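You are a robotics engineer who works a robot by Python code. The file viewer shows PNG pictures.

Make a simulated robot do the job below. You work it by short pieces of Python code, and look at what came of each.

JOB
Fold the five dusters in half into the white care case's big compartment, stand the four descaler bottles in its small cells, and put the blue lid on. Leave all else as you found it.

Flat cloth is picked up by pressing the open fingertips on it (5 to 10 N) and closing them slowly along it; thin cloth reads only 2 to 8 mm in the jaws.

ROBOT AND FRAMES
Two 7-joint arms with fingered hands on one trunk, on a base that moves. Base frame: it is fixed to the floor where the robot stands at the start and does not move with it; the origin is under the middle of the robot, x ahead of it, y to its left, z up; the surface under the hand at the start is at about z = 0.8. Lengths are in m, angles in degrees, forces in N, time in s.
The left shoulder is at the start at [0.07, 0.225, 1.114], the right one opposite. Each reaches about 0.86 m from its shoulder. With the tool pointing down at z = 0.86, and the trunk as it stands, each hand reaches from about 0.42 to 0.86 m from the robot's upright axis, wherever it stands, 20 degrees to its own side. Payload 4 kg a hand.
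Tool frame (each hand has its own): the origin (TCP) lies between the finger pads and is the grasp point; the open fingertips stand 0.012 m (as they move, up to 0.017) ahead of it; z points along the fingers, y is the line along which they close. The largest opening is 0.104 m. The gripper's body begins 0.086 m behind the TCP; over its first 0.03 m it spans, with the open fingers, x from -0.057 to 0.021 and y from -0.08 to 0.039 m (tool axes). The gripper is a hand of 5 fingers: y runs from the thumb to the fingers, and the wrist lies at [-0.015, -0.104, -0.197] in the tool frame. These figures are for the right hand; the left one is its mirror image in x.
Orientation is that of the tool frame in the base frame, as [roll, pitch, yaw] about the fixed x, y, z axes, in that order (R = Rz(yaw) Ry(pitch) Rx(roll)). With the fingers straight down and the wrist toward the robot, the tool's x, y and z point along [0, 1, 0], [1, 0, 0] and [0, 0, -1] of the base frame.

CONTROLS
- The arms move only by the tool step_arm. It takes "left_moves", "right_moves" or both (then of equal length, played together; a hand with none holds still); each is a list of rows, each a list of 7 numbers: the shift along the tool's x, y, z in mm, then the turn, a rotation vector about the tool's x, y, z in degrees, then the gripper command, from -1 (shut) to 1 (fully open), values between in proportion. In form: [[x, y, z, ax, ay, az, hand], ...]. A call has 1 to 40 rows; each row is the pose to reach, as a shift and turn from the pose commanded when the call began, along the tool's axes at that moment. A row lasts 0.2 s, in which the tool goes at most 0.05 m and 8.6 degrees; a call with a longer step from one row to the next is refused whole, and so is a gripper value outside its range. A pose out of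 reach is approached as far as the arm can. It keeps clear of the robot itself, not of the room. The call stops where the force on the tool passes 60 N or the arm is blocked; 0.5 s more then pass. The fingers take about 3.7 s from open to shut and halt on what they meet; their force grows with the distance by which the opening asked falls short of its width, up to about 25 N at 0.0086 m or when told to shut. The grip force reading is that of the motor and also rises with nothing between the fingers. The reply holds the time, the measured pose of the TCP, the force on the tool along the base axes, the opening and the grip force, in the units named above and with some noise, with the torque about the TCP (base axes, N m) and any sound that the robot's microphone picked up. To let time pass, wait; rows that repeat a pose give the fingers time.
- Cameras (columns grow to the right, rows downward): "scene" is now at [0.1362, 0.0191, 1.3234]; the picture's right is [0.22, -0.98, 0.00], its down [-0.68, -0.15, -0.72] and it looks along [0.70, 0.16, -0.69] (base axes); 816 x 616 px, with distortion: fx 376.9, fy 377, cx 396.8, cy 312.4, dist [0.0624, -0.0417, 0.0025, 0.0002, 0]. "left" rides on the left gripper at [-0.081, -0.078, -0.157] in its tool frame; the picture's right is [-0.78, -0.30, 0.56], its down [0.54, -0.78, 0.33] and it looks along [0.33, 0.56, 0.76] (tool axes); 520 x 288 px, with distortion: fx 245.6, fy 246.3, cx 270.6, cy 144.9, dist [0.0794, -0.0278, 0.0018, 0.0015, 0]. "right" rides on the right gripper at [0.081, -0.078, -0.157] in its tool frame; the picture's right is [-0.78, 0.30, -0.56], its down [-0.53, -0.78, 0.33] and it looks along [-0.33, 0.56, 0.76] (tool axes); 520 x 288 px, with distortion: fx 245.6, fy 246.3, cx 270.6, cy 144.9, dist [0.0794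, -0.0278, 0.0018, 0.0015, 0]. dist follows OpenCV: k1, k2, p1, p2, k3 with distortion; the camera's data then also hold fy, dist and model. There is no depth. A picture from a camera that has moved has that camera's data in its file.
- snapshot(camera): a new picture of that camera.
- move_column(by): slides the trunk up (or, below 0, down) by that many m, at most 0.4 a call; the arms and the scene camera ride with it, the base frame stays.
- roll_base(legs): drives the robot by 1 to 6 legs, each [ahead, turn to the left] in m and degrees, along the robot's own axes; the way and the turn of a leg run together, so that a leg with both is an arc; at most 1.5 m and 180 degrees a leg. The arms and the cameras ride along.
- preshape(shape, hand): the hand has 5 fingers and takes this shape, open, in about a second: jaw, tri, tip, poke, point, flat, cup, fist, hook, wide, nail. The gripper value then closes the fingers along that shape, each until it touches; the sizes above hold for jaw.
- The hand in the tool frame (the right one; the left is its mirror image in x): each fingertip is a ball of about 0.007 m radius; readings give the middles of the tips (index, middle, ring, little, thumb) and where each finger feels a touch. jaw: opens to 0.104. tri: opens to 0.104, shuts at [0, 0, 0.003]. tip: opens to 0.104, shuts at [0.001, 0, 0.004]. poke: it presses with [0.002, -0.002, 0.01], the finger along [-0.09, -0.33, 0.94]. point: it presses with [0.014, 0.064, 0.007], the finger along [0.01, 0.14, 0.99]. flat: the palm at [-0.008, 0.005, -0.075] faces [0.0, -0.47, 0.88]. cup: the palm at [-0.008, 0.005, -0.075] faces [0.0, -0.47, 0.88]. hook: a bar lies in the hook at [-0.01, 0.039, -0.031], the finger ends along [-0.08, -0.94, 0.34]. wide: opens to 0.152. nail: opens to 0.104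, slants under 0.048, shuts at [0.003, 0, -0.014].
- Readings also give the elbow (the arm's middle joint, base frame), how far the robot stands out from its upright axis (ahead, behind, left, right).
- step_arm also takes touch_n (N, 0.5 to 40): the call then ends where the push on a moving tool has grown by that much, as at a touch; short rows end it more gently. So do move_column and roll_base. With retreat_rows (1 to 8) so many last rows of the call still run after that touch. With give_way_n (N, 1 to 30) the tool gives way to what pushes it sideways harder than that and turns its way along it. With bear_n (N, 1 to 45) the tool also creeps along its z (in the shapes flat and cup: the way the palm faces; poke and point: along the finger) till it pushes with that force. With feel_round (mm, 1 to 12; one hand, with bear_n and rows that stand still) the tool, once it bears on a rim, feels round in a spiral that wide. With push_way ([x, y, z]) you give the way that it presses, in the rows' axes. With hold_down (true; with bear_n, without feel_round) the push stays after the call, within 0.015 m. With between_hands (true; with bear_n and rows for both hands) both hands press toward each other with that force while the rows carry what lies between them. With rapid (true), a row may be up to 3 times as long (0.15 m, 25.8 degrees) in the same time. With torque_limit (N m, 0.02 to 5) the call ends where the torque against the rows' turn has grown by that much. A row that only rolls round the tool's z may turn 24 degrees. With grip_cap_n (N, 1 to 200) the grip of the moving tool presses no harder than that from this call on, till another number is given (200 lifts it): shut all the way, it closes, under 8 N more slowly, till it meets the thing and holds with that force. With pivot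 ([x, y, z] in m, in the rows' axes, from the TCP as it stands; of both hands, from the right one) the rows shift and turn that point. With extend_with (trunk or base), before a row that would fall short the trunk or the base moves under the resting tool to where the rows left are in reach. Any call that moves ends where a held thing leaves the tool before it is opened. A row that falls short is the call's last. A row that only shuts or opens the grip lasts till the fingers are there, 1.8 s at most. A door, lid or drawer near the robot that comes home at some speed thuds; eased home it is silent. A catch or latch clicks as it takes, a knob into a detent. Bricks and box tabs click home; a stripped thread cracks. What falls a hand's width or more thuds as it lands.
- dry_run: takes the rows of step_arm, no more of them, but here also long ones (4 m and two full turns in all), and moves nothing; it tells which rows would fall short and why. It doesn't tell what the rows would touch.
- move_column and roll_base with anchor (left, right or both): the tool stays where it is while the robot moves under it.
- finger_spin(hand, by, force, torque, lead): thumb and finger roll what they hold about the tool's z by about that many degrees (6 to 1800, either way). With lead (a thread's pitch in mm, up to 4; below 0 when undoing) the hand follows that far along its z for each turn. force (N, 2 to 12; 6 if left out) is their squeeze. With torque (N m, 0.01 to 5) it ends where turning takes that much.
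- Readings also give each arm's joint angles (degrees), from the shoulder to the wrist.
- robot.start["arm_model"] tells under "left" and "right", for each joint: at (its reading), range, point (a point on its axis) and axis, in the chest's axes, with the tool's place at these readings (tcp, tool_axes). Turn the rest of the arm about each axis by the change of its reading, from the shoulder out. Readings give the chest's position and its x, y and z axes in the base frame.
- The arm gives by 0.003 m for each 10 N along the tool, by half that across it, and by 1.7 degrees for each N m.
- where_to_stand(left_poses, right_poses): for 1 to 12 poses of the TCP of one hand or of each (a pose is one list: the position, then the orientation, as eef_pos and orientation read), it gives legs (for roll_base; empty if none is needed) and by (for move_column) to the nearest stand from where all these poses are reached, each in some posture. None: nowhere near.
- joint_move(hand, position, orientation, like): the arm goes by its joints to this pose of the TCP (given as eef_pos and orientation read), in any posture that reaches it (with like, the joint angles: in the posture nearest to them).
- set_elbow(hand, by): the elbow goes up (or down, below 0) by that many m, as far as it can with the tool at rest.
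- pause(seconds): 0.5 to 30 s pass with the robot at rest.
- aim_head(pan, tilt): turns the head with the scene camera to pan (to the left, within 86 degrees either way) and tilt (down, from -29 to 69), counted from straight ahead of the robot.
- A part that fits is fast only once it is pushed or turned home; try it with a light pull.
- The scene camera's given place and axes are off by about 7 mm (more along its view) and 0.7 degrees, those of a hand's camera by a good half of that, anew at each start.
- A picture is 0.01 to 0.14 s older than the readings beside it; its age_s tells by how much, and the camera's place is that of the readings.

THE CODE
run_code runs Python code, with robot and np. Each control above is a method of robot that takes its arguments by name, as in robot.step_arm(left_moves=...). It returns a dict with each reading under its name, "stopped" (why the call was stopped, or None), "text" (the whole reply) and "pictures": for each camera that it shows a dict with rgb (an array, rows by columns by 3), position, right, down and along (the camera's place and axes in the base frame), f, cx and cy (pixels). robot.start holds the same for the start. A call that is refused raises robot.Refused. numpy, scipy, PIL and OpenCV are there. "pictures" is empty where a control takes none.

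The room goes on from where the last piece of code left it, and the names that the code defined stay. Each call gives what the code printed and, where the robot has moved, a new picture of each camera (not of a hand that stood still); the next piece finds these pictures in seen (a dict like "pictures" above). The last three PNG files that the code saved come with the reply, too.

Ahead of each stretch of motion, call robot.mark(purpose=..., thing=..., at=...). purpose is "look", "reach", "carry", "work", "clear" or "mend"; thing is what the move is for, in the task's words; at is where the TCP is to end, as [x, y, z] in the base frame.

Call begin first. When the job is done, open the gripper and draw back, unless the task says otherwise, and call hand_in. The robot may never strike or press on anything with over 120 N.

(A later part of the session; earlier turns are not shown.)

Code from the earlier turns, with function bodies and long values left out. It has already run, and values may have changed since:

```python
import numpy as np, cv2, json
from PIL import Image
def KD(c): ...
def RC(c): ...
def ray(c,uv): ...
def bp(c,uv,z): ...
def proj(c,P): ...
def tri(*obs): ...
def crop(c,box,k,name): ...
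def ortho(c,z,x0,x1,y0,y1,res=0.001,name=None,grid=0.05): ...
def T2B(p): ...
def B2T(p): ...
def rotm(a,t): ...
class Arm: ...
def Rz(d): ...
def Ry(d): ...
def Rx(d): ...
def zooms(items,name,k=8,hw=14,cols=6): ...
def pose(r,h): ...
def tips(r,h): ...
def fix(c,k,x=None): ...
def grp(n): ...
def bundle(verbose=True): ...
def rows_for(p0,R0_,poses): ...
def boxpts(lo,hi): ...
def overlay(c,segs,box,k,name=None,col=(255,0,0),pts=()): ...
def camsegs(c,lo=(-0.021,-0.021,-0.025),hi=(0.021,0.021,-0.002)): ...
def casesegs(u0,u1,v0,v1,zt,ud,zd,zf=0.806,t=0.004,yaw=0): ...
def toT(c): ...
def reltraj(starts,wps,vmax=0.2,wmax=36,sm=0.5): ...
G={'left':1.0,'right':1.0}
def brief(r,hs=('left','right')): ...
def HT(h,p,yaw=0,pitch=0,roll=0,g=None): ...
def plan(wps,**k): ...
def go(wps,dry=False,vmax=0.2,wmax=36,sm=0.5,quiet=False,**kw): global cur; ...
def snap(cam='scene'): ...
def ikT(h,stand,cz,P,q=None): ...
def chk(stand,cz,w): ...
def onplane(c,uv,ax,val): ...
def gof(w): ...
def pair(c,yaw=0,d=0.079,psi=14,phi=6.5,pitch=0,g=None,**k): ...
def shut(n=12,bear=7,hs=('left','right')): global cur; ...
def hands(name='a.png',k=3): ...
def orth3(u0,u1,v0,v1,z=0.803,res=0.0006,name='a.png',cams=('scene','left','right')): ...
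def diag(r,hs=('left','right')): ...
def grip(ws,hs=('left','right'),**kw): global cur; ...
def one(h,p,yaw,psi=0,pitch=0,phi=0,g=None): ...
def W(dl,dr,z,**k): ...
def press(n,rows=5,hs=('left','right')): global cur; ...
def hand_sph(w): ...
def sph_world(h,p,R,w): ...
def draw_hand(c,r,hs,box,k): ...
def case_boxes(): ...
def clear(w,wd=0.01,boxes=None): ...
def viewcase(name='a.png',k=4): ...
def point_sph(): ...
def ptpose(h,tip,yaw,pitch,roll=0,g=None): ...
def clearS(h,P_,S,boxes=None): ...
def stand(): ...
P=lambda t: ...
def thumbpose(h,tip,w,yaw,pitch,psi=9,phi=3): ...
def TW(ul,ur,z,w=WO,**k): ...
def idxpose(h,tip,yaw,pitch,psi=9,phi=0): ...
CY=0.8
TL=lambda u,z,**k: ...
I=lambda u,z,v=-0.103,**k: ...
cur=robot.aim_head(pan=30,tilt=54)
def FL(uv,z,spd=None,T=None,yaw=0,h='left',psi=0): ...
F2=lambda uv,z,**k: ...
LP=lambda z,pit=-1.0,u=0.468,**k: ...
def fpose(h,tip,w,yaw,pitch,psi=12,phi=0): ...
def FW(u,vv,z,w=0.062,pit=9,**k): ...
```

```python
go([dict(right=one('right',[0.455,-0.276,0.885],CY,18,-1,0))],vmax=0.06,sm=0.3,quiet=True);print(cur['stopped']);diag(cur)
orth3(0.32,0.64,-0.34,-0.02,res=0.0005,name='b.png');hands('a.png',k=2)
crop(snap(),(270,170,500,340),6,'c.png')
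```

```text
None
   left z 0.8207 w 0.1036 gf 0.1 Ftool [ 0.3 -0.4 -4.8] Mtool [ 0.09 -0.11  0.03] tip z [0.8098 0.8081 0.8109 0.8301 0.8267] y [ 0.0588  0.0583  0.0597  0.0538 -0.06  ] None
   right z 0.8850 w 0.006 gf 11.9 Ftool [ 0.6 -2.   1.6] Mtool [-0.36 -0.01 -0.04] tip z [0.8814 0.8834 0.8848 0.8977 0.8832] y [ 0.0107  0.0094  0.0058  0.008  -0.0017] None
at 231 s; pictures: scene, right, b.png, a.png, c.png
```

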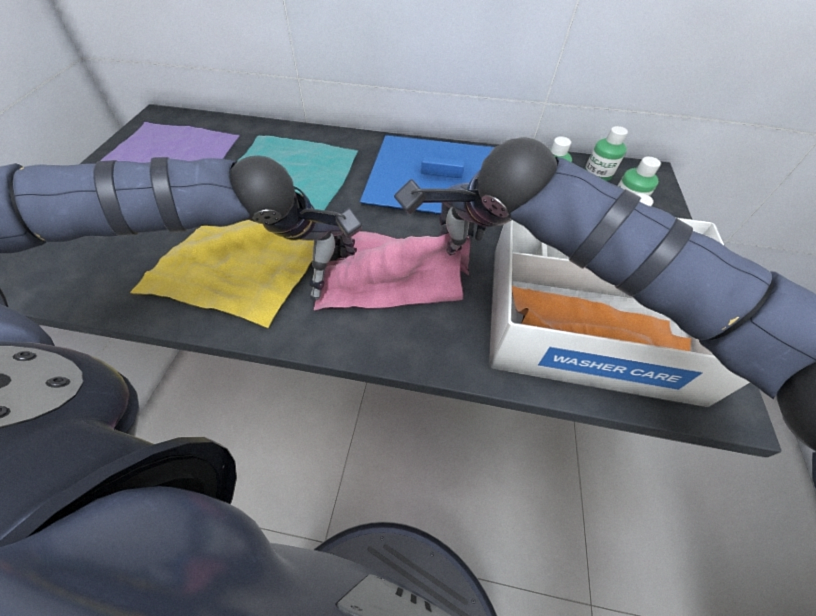

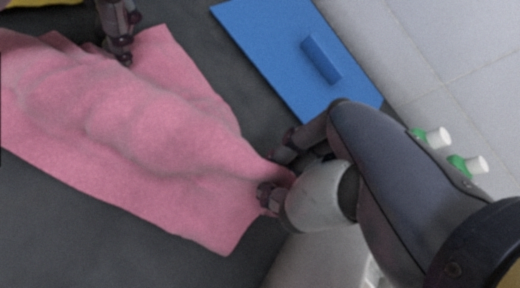

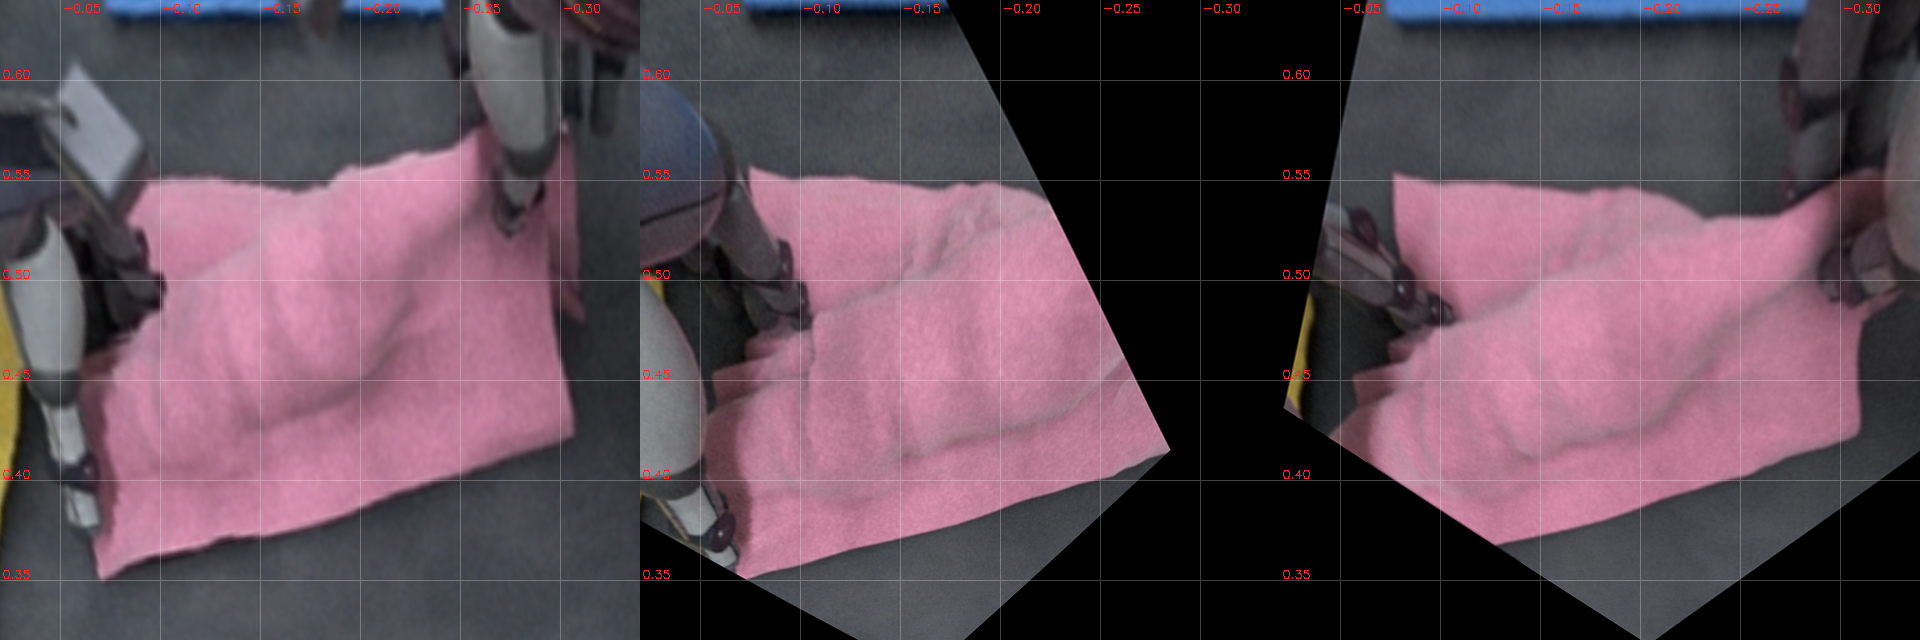

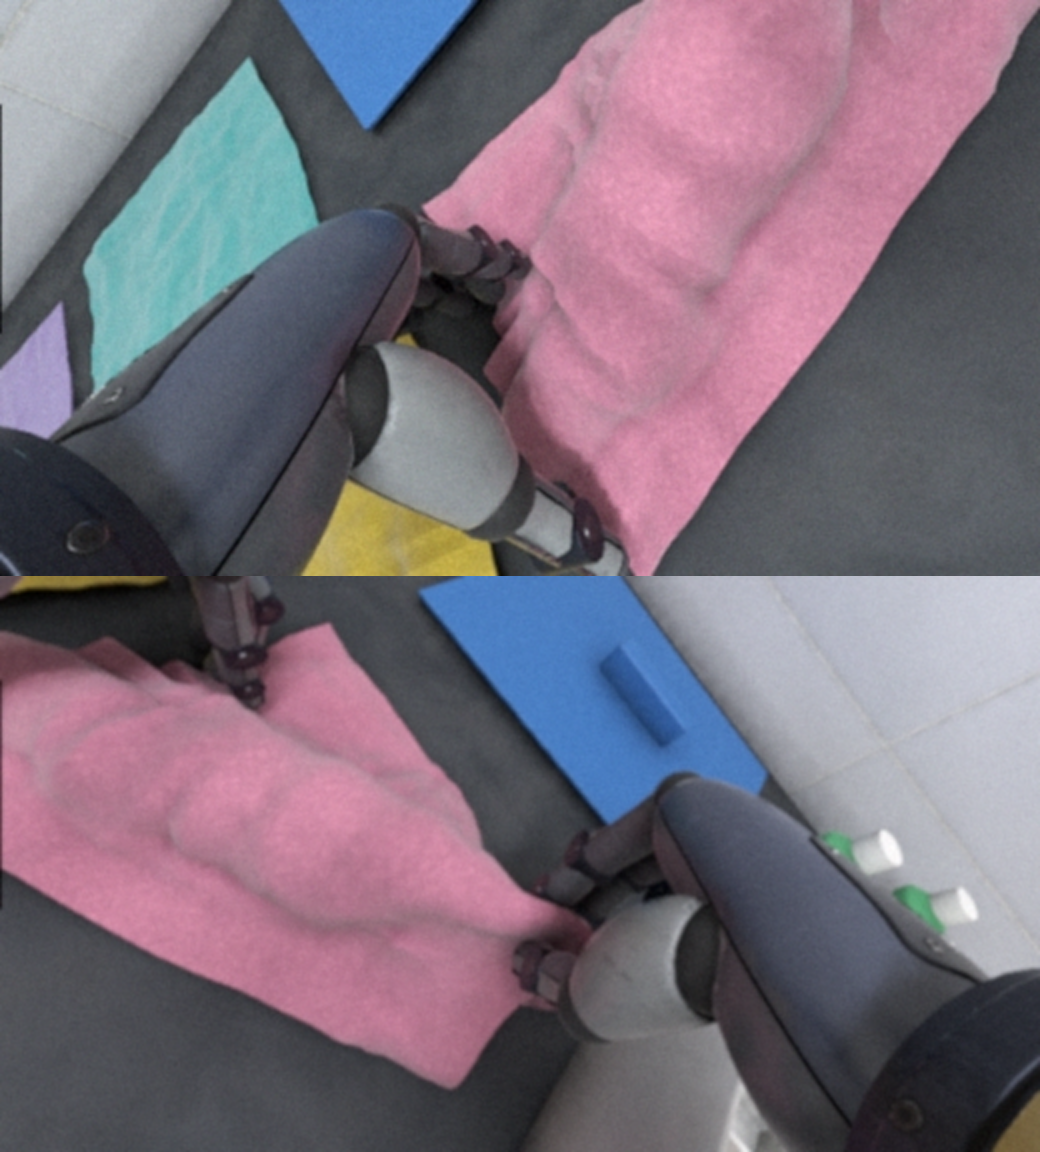

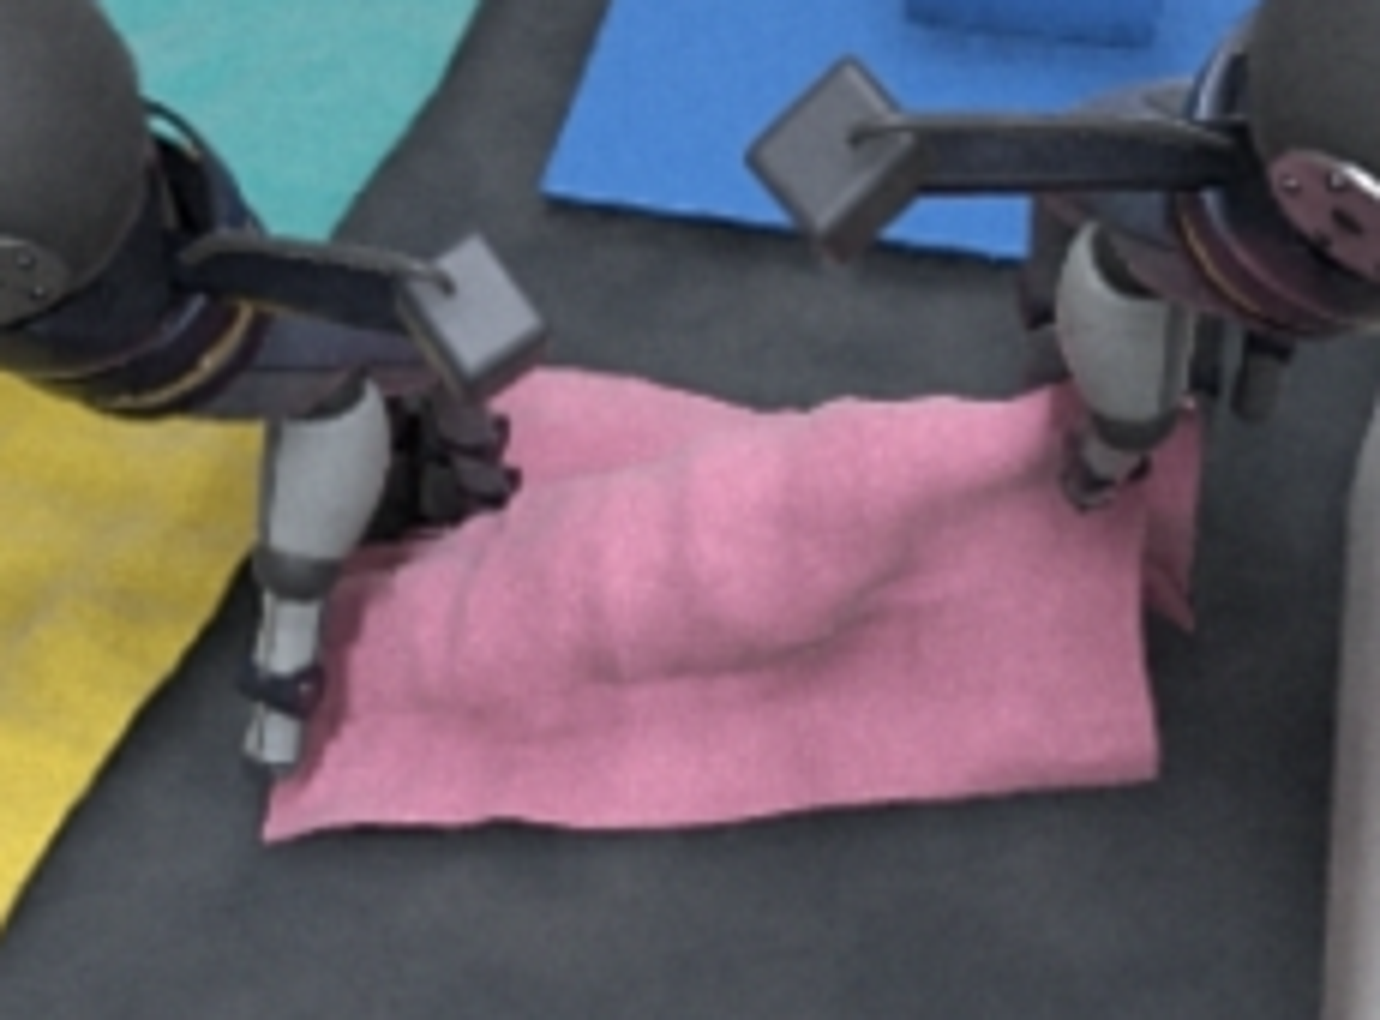

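```python
def FW2(u,vv,z,w,pit,**k): return dict(left=fpose('left',[u,vv,z],w,CY,pit,psi=6),**k)
print(clear({**FW2(0.482,-0.113,0.811,0.045,24),'right':pose(cur,'right')},0.06),clear({**FW2(0.482,-0.113,0.811,0.045,0),'right':pose(cur,'right')},0.06))
go([FW2(0.484,-0.11,0.815,0.09,20,T=0.7),FW2(0.484,-0.114,0.814,0.046,26,T=1.8),FW2(0.483,-0.114,0.8105,0.046,0,T=1.2)],sm=0.3,quiet=True,grip_cap_n=12);print(cur['stopped']);diag(cur);print(B2T(tips(cur,'left'))[[0,1,4]])
orth3(0.32,0.64,-0.34,-0.02,res=0.0005,name='b.png');hands('a.png',k=2)
crop(snap(),(270,170,500,340),6,'c.png')
```

```text
{'near': 105, 'far': 55, 'R': 318, 'L': 42, 'div': 51, 'floor': 94, 'hands': 65} {'near': 105, 'far': 55, 'R': 318, 'L': 42, 'div': 51, 'floor': 94, 'hands': 41}
None
   left z 0.8133 w 0.0448 gf 0.1 Ftool [ 1.4 -0.6 -0.8] Mtool [ 0.09 -0.34  0.02] tip z [0.8095 0.8094 0.813  0.8253 0.8104] y [ 0.03    0.0296  0.0302  0.0325 -0.0305] None
   right z 0.8844 w 0.006 gf 11.8 Ftool [ 0.6 -2.1  1.4] Mtool [-0.38 -0.02 -0.05] tip z [0.8808 0.8828 0.8842 0.8971 0.8826] y [ 0.0107  0.0094  0.0058  0.008  -0.0017] None
[[ 0.4838 -0.1139  0.8095]
 [ 0.485  -0.0972  0.8094]
 [ 0.4242 -0.1023  0.8104]]
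at 236 s; pictures: scene, left, b.png, a.png, c.png
```

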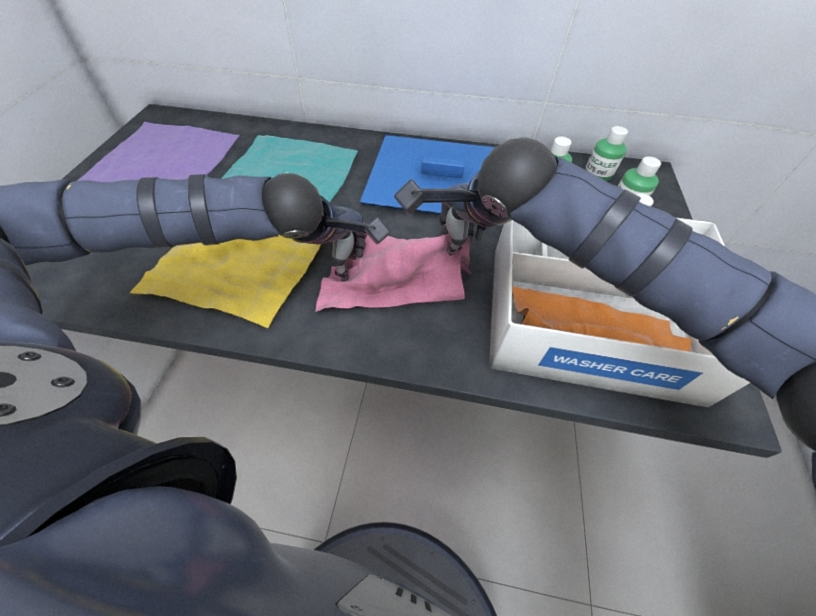

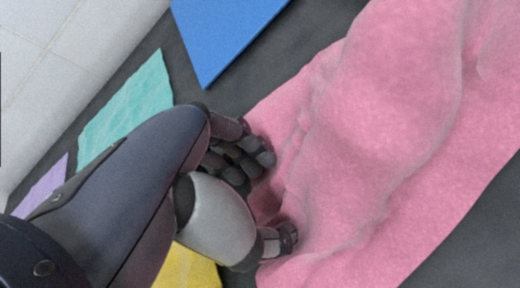

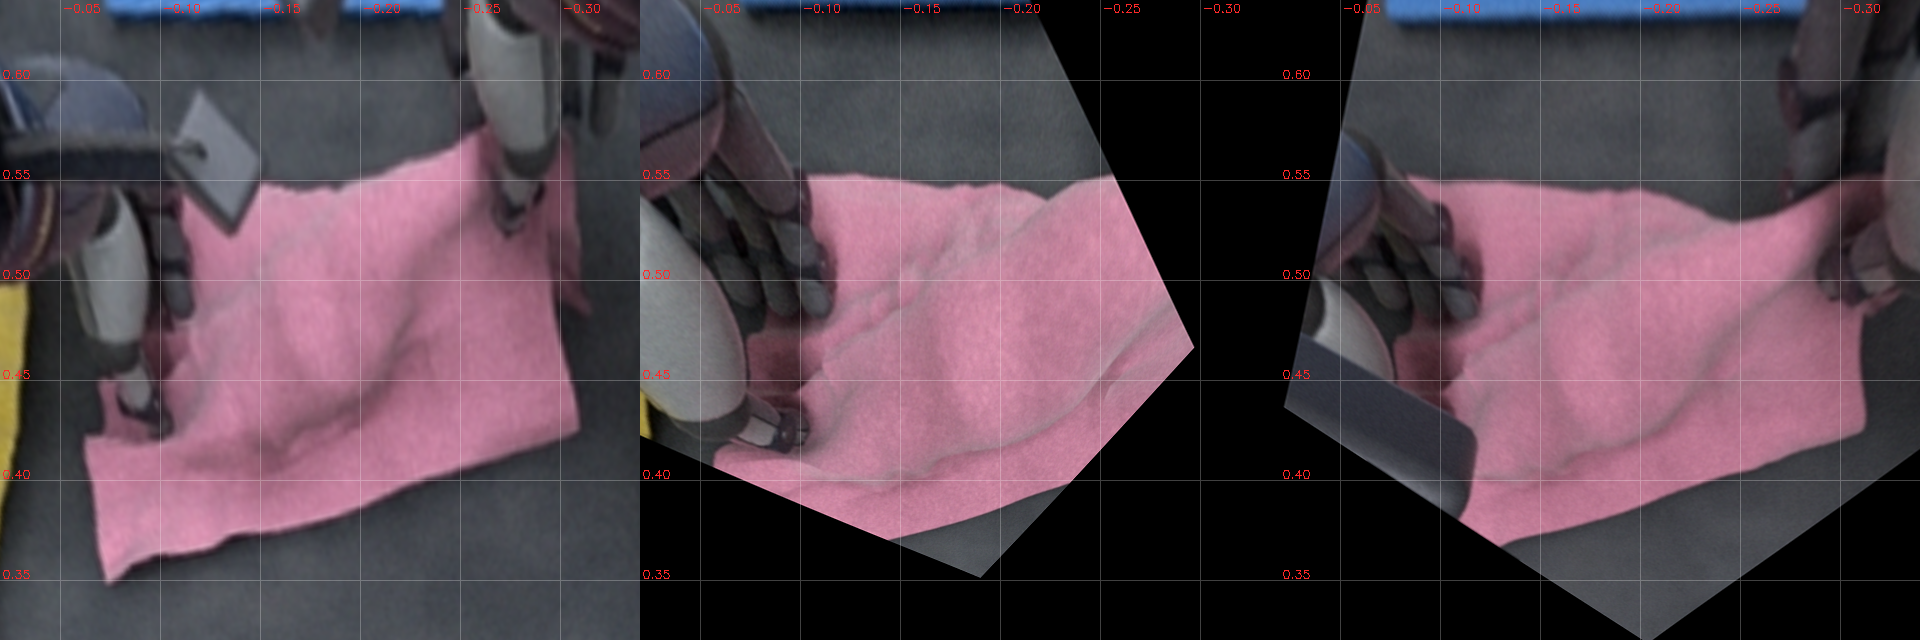

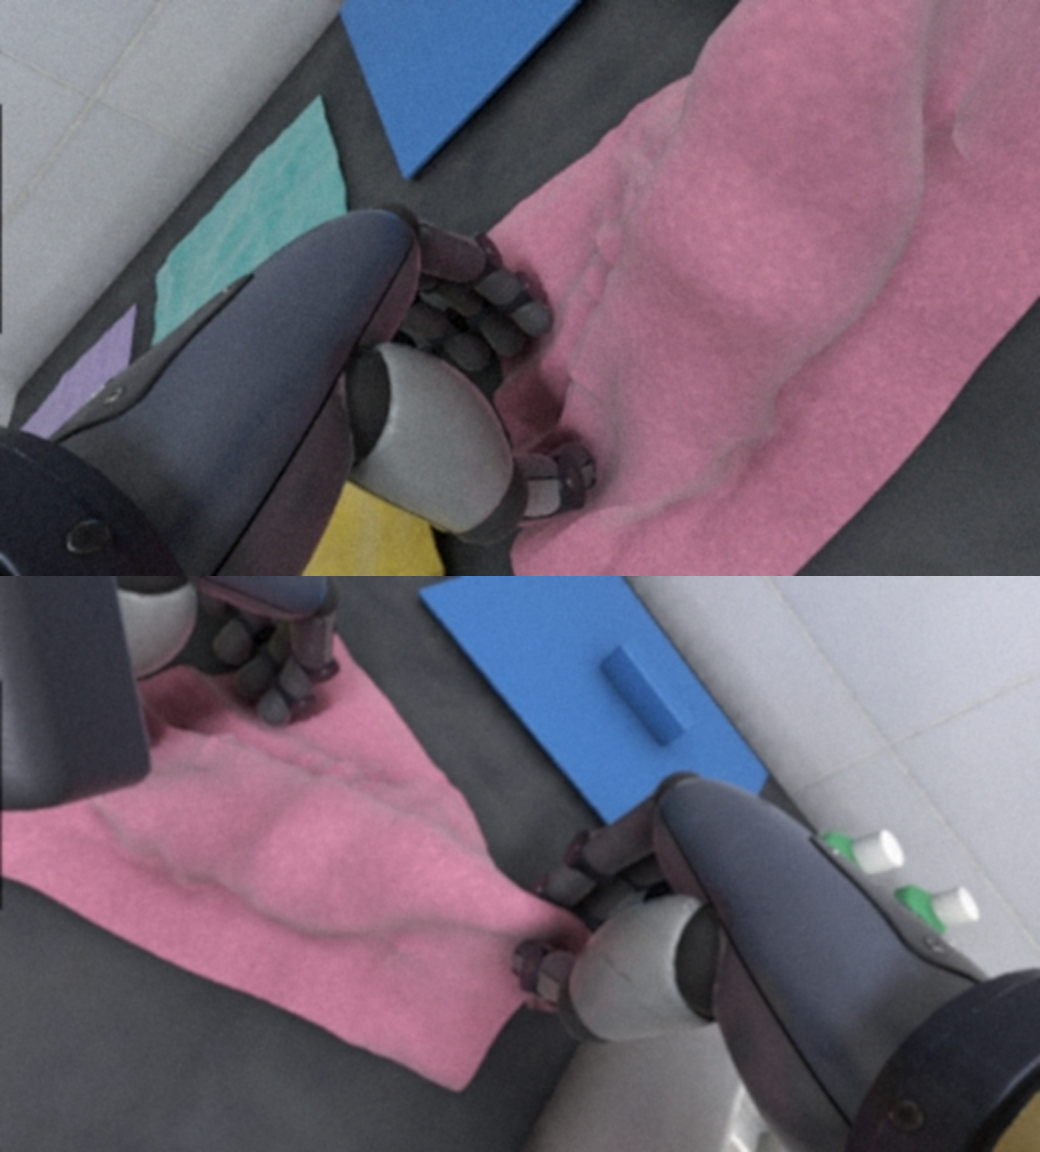

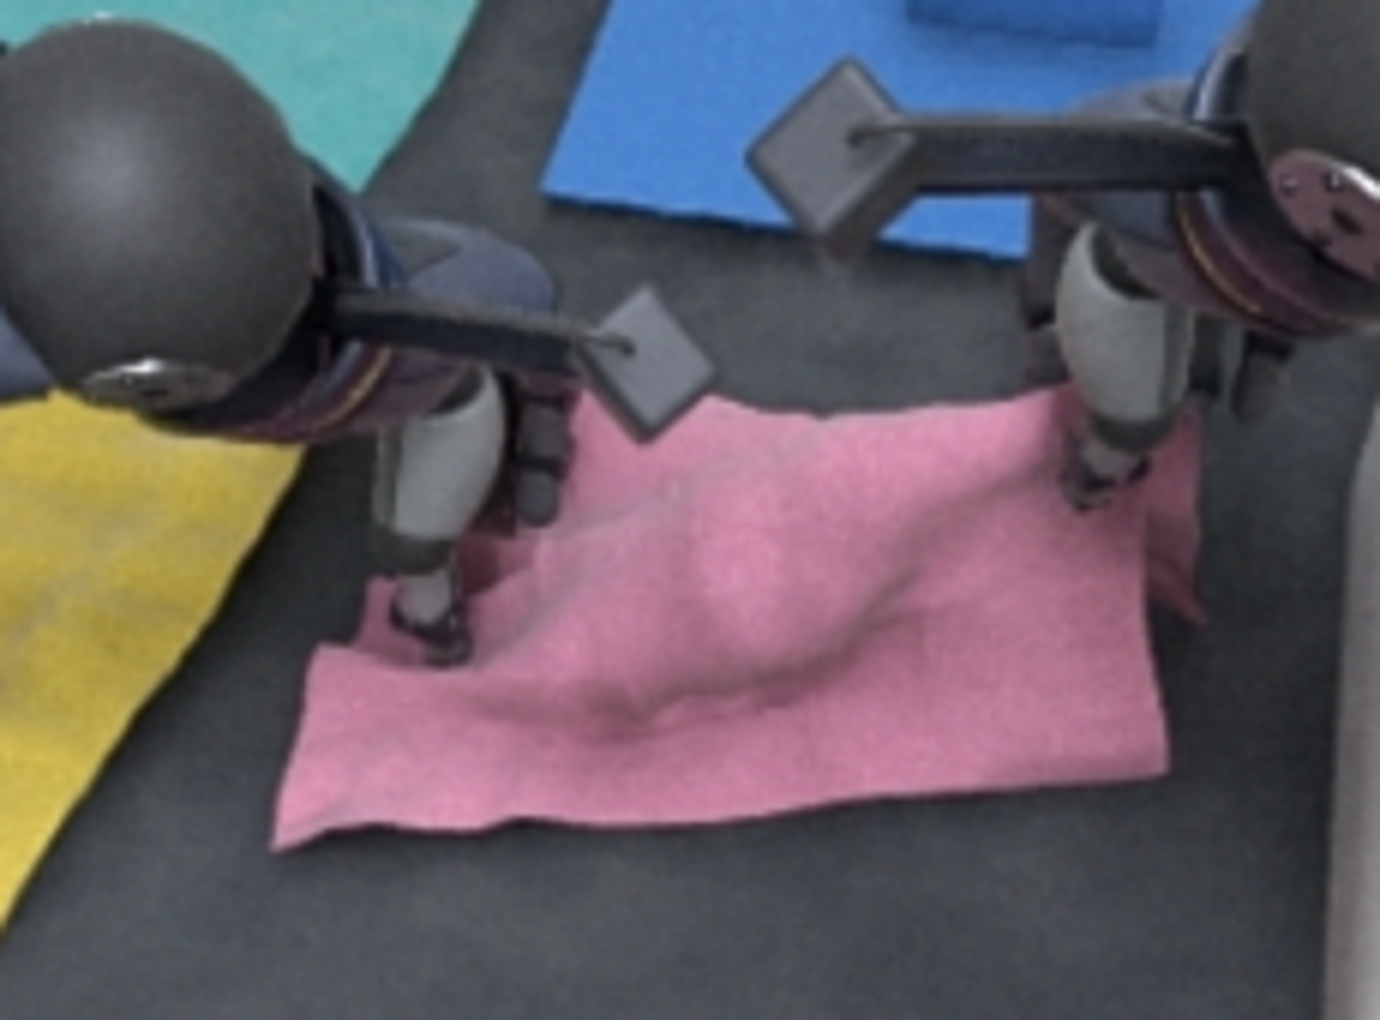

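```python
robot.mark(purpose="work",thing="pink duster",at=list(cur['left_eef_pos']))
press(5,rows=4,hs=['left'])
grip([0.03,0.02,0.01,0,0],hs=['left'])
hands('a.png',k=2)
crop(snap(),(270,170,500,340),6,'c.png')
```

```text
236.9 None
   left z 0.8122 w 0.0464 gf 0.0 Ftool [ 1.7 -0.2 -3.4] Mtool [-0.04 -0.23  0.07] tip z [0.8093 0.8084 0.812  0.8243 0.809 ] y [ 0.0298  0.0296  0.0302  0.0325 -0.0304] None
239.2 None
   left z 0.8114 w 0.014 gf 11.9 Ftool [ 1.3  0.1 -4.3] Mtool [-0.03 -0.21 -0.08] tip z [0.8084 0.8081 0.8102 0.8233 0.8116] y [ 0.0117  0.0135  0.0109  0.0125 -0.0044] None
at 239 s; pictures: scene, left, a.png, c.png
```

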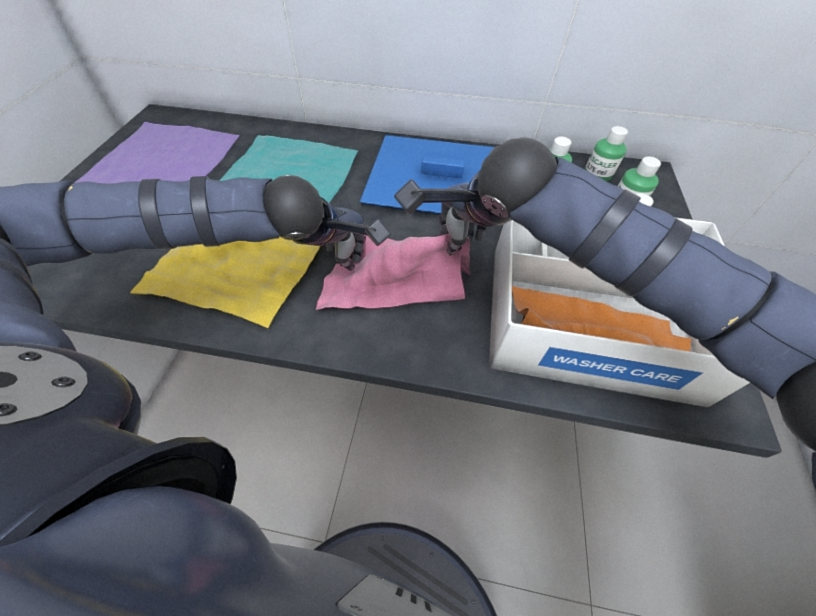

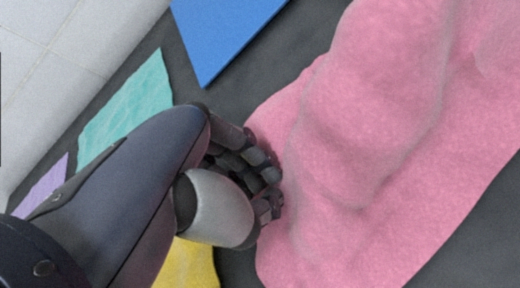

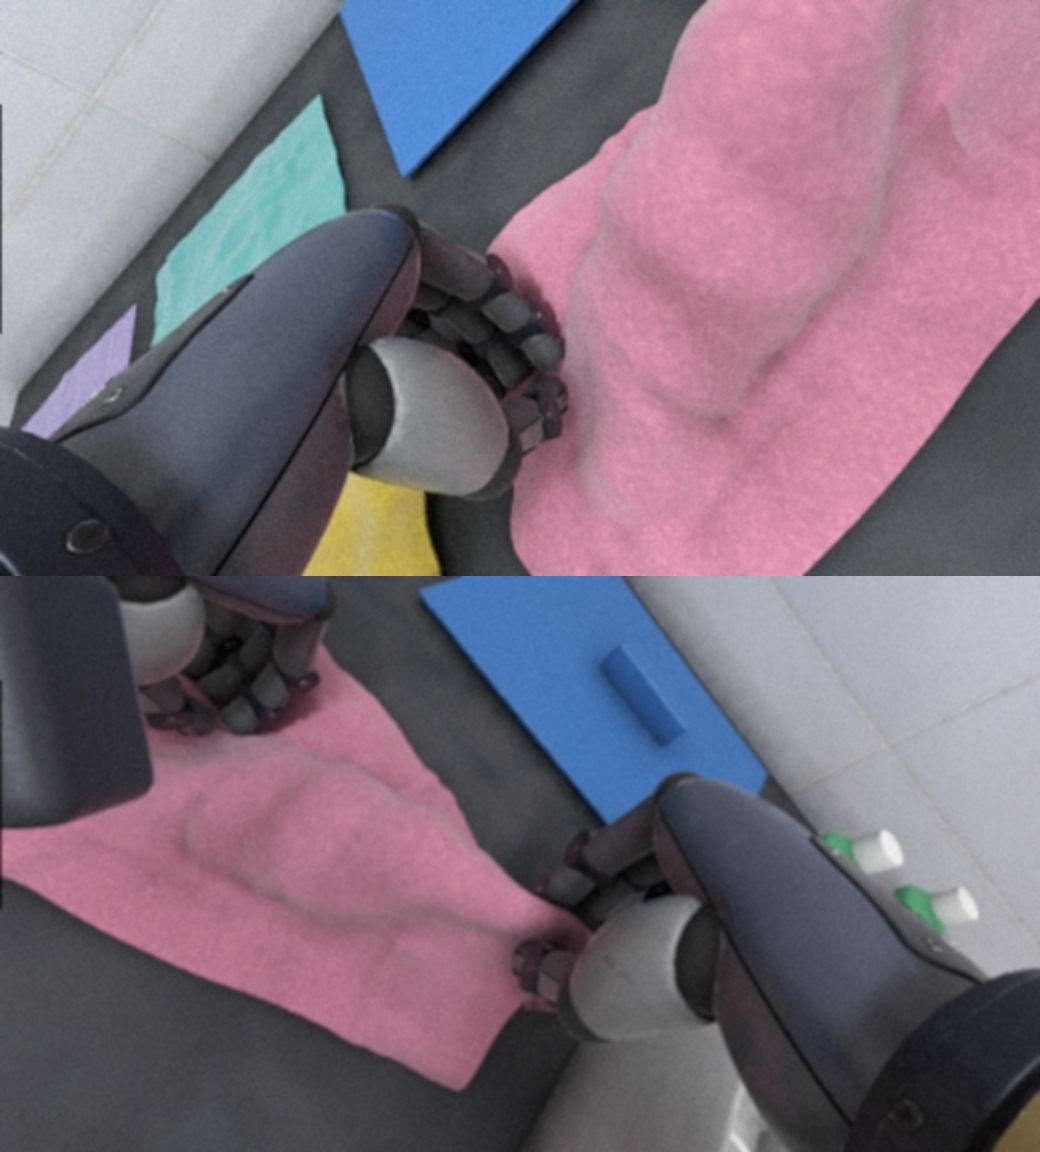

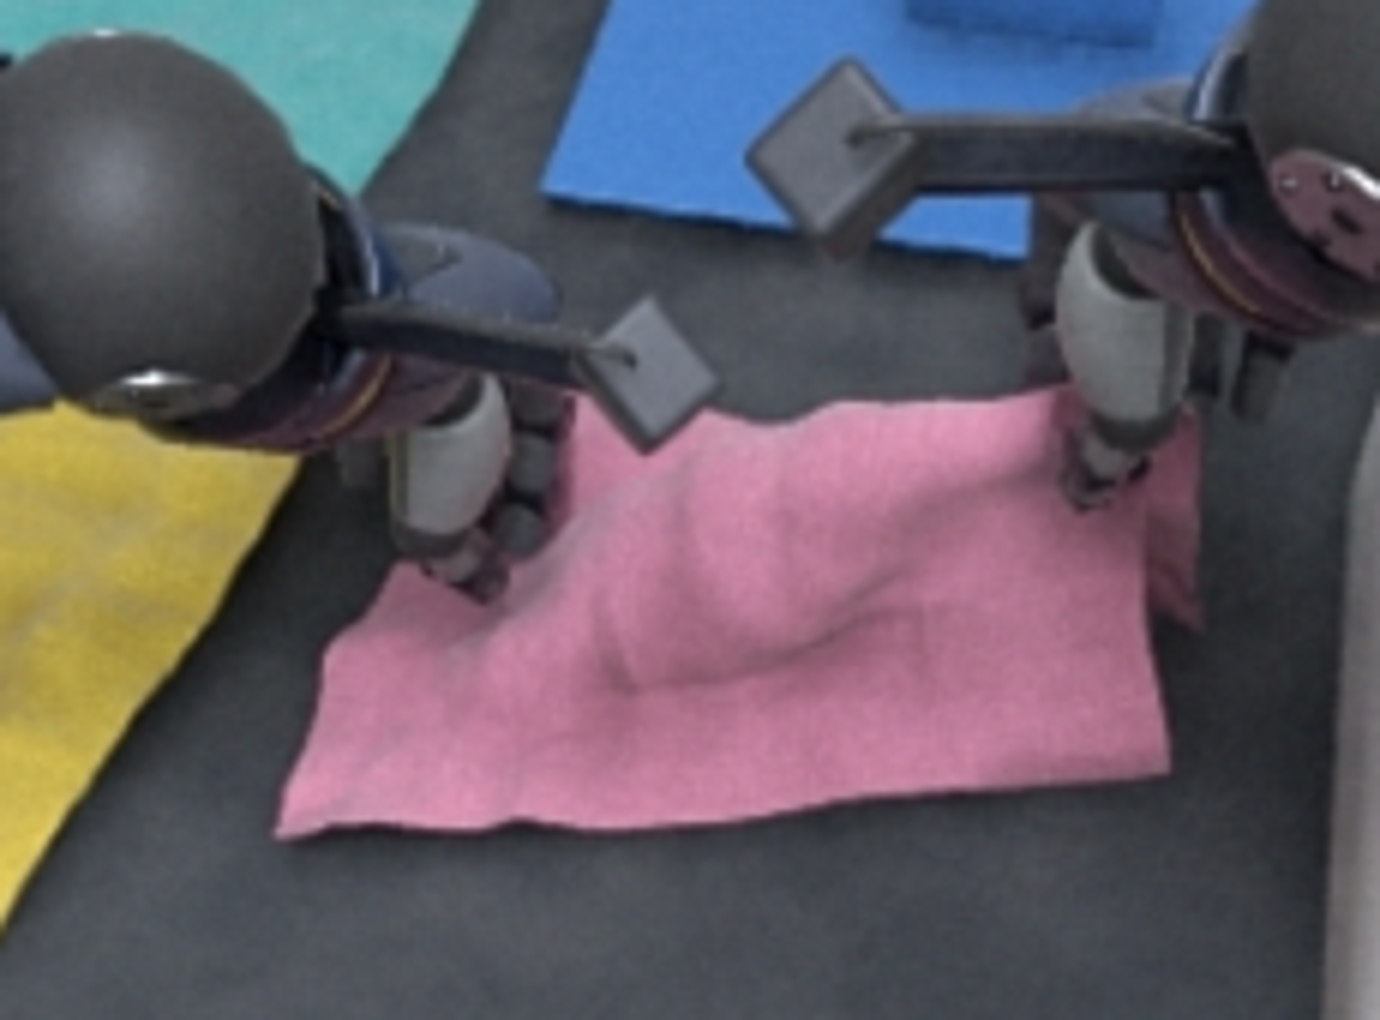

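```python
p,R=pose(cur,'left')
go([dict(left=(p+[0,0,0.006],R,None),T=0.8),dict(left=(p+[0,0,0.035],R,None),v=0.05)],sm=0.3,quiet=True);print(cur['stopped']);diag(cur)
hands('a.png',k=2)
crop(snap(),(270,170,500,340),6,'c.png')
```

```text
None
   left z 0.8451 w 0.01 gf 11.4 Ftool [-0.5  0.2  0.7] Mtool [ 0.03 -0.09 -0.04] tip z [0.8409 0.8424 0.8443 0.8571 0.8454] y [ 0.0112  0.0098  0.0078  0.0085 -0.0031] None
   right z 0.8844 w 0.006 gf 12.6 Ftool [ 0.4 -2.1  1.1] Mtool [-0.35 -0.02 -0.05] tip z [0.8808 0.8828 0.8842 0.8971 0.8826] y [ 0.0107  0.0094  0.0058  0.008  -0.0017] None
at 241 s; pictures: scene, left, a.png, c.png
```

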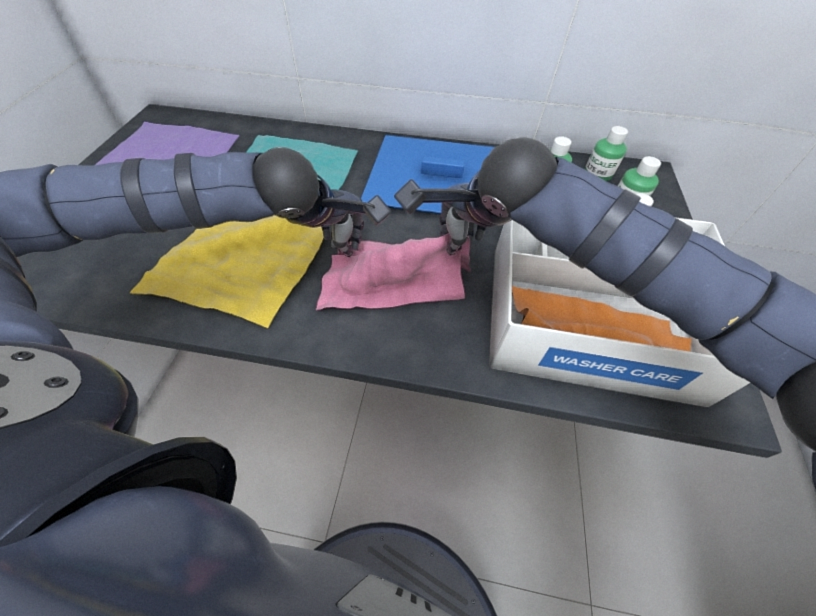

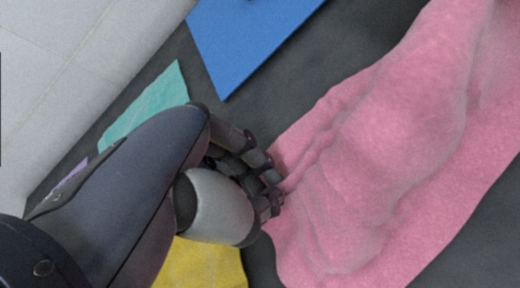

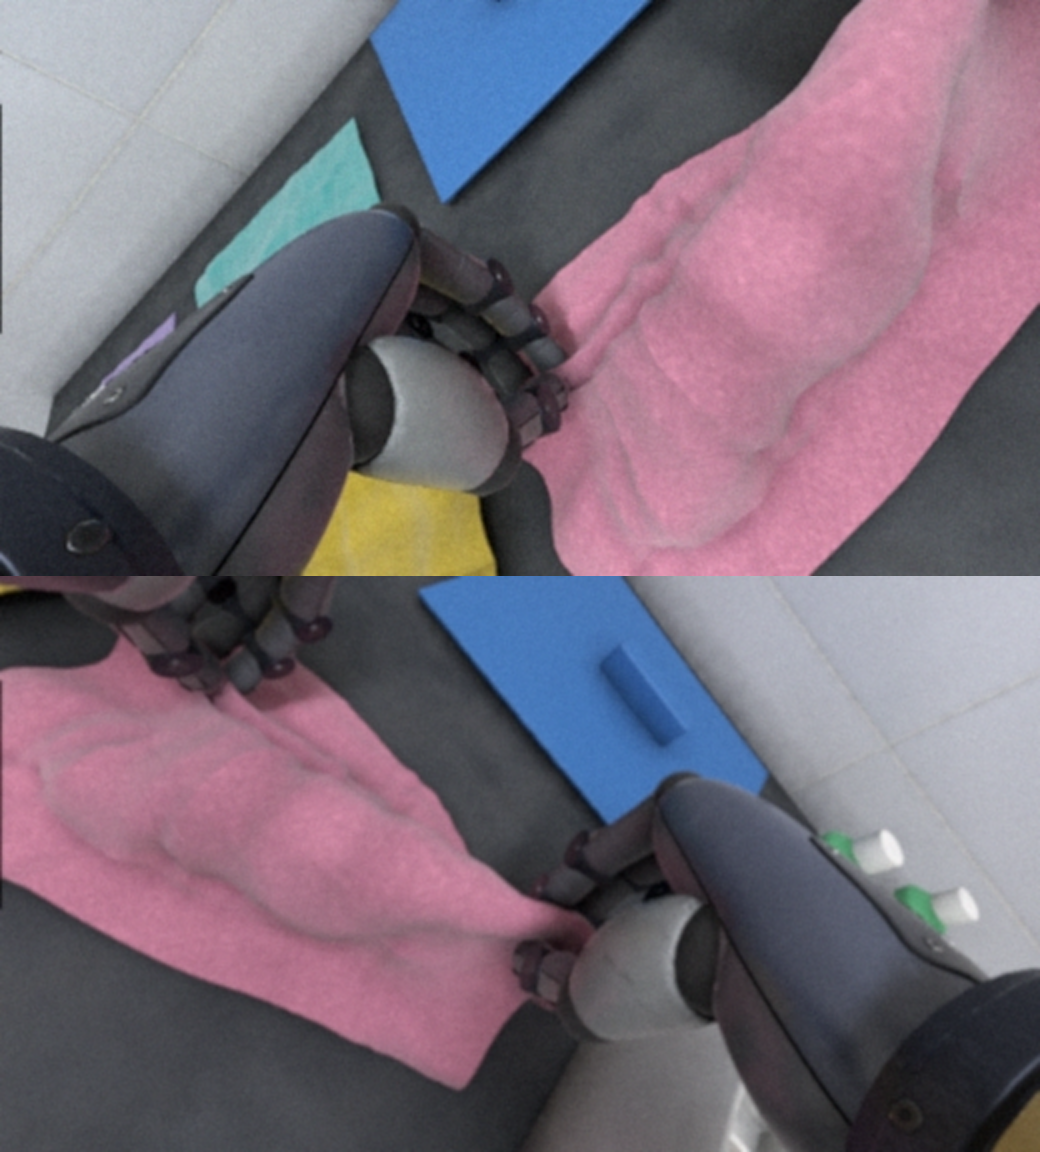

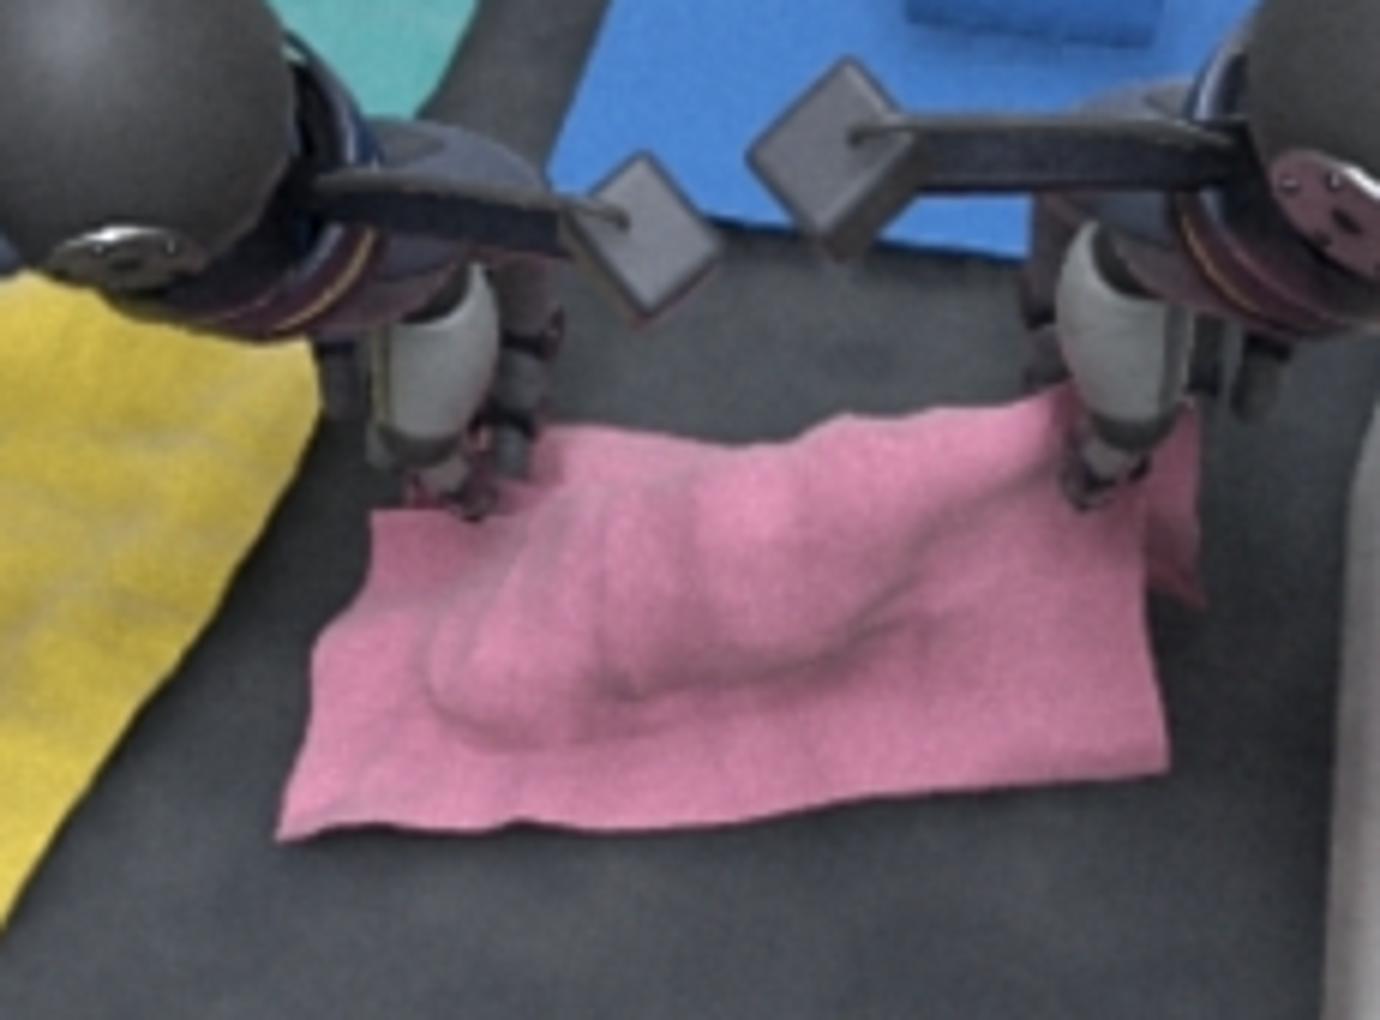

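```python
import inspect
brief(cur)
c=snap();Image.fromarray(c['rgb']).resize((1632,1232),Image.BICUBIC).save('a.png')
hands('b.png',2)
```

```text
t 241.4 stopped None base [-0.113 -0.275] -18.1 chest 1.1159
  left [ 0.4542 -0.1051  0.8451] rpy(T) [-0.   0.  -5.5] F [ 0.1 -0.5 -0.7] w 0.01 gf 11.4 q [50.7, 75.6, -60.9, 123.7, 44.0, -69.6, 65.5] elb [0.2  0.19 1.06]
  right [ 0.4549 -0.2751  0.8844] rpy(T) [-0.1 -1.  18.8] F [-2.1 -0.3 -1.1] w 0.006 gf 12.6 q [76.7, -1.3, -80.1, 81.0, 48.5, -70.2, 46.0] elb [ 0.2  -0.59  1.04]
   left joints allow a turn about the tool's z of: [220.0, -110.0]
at 241 s; pictures: a.png, b.png
```

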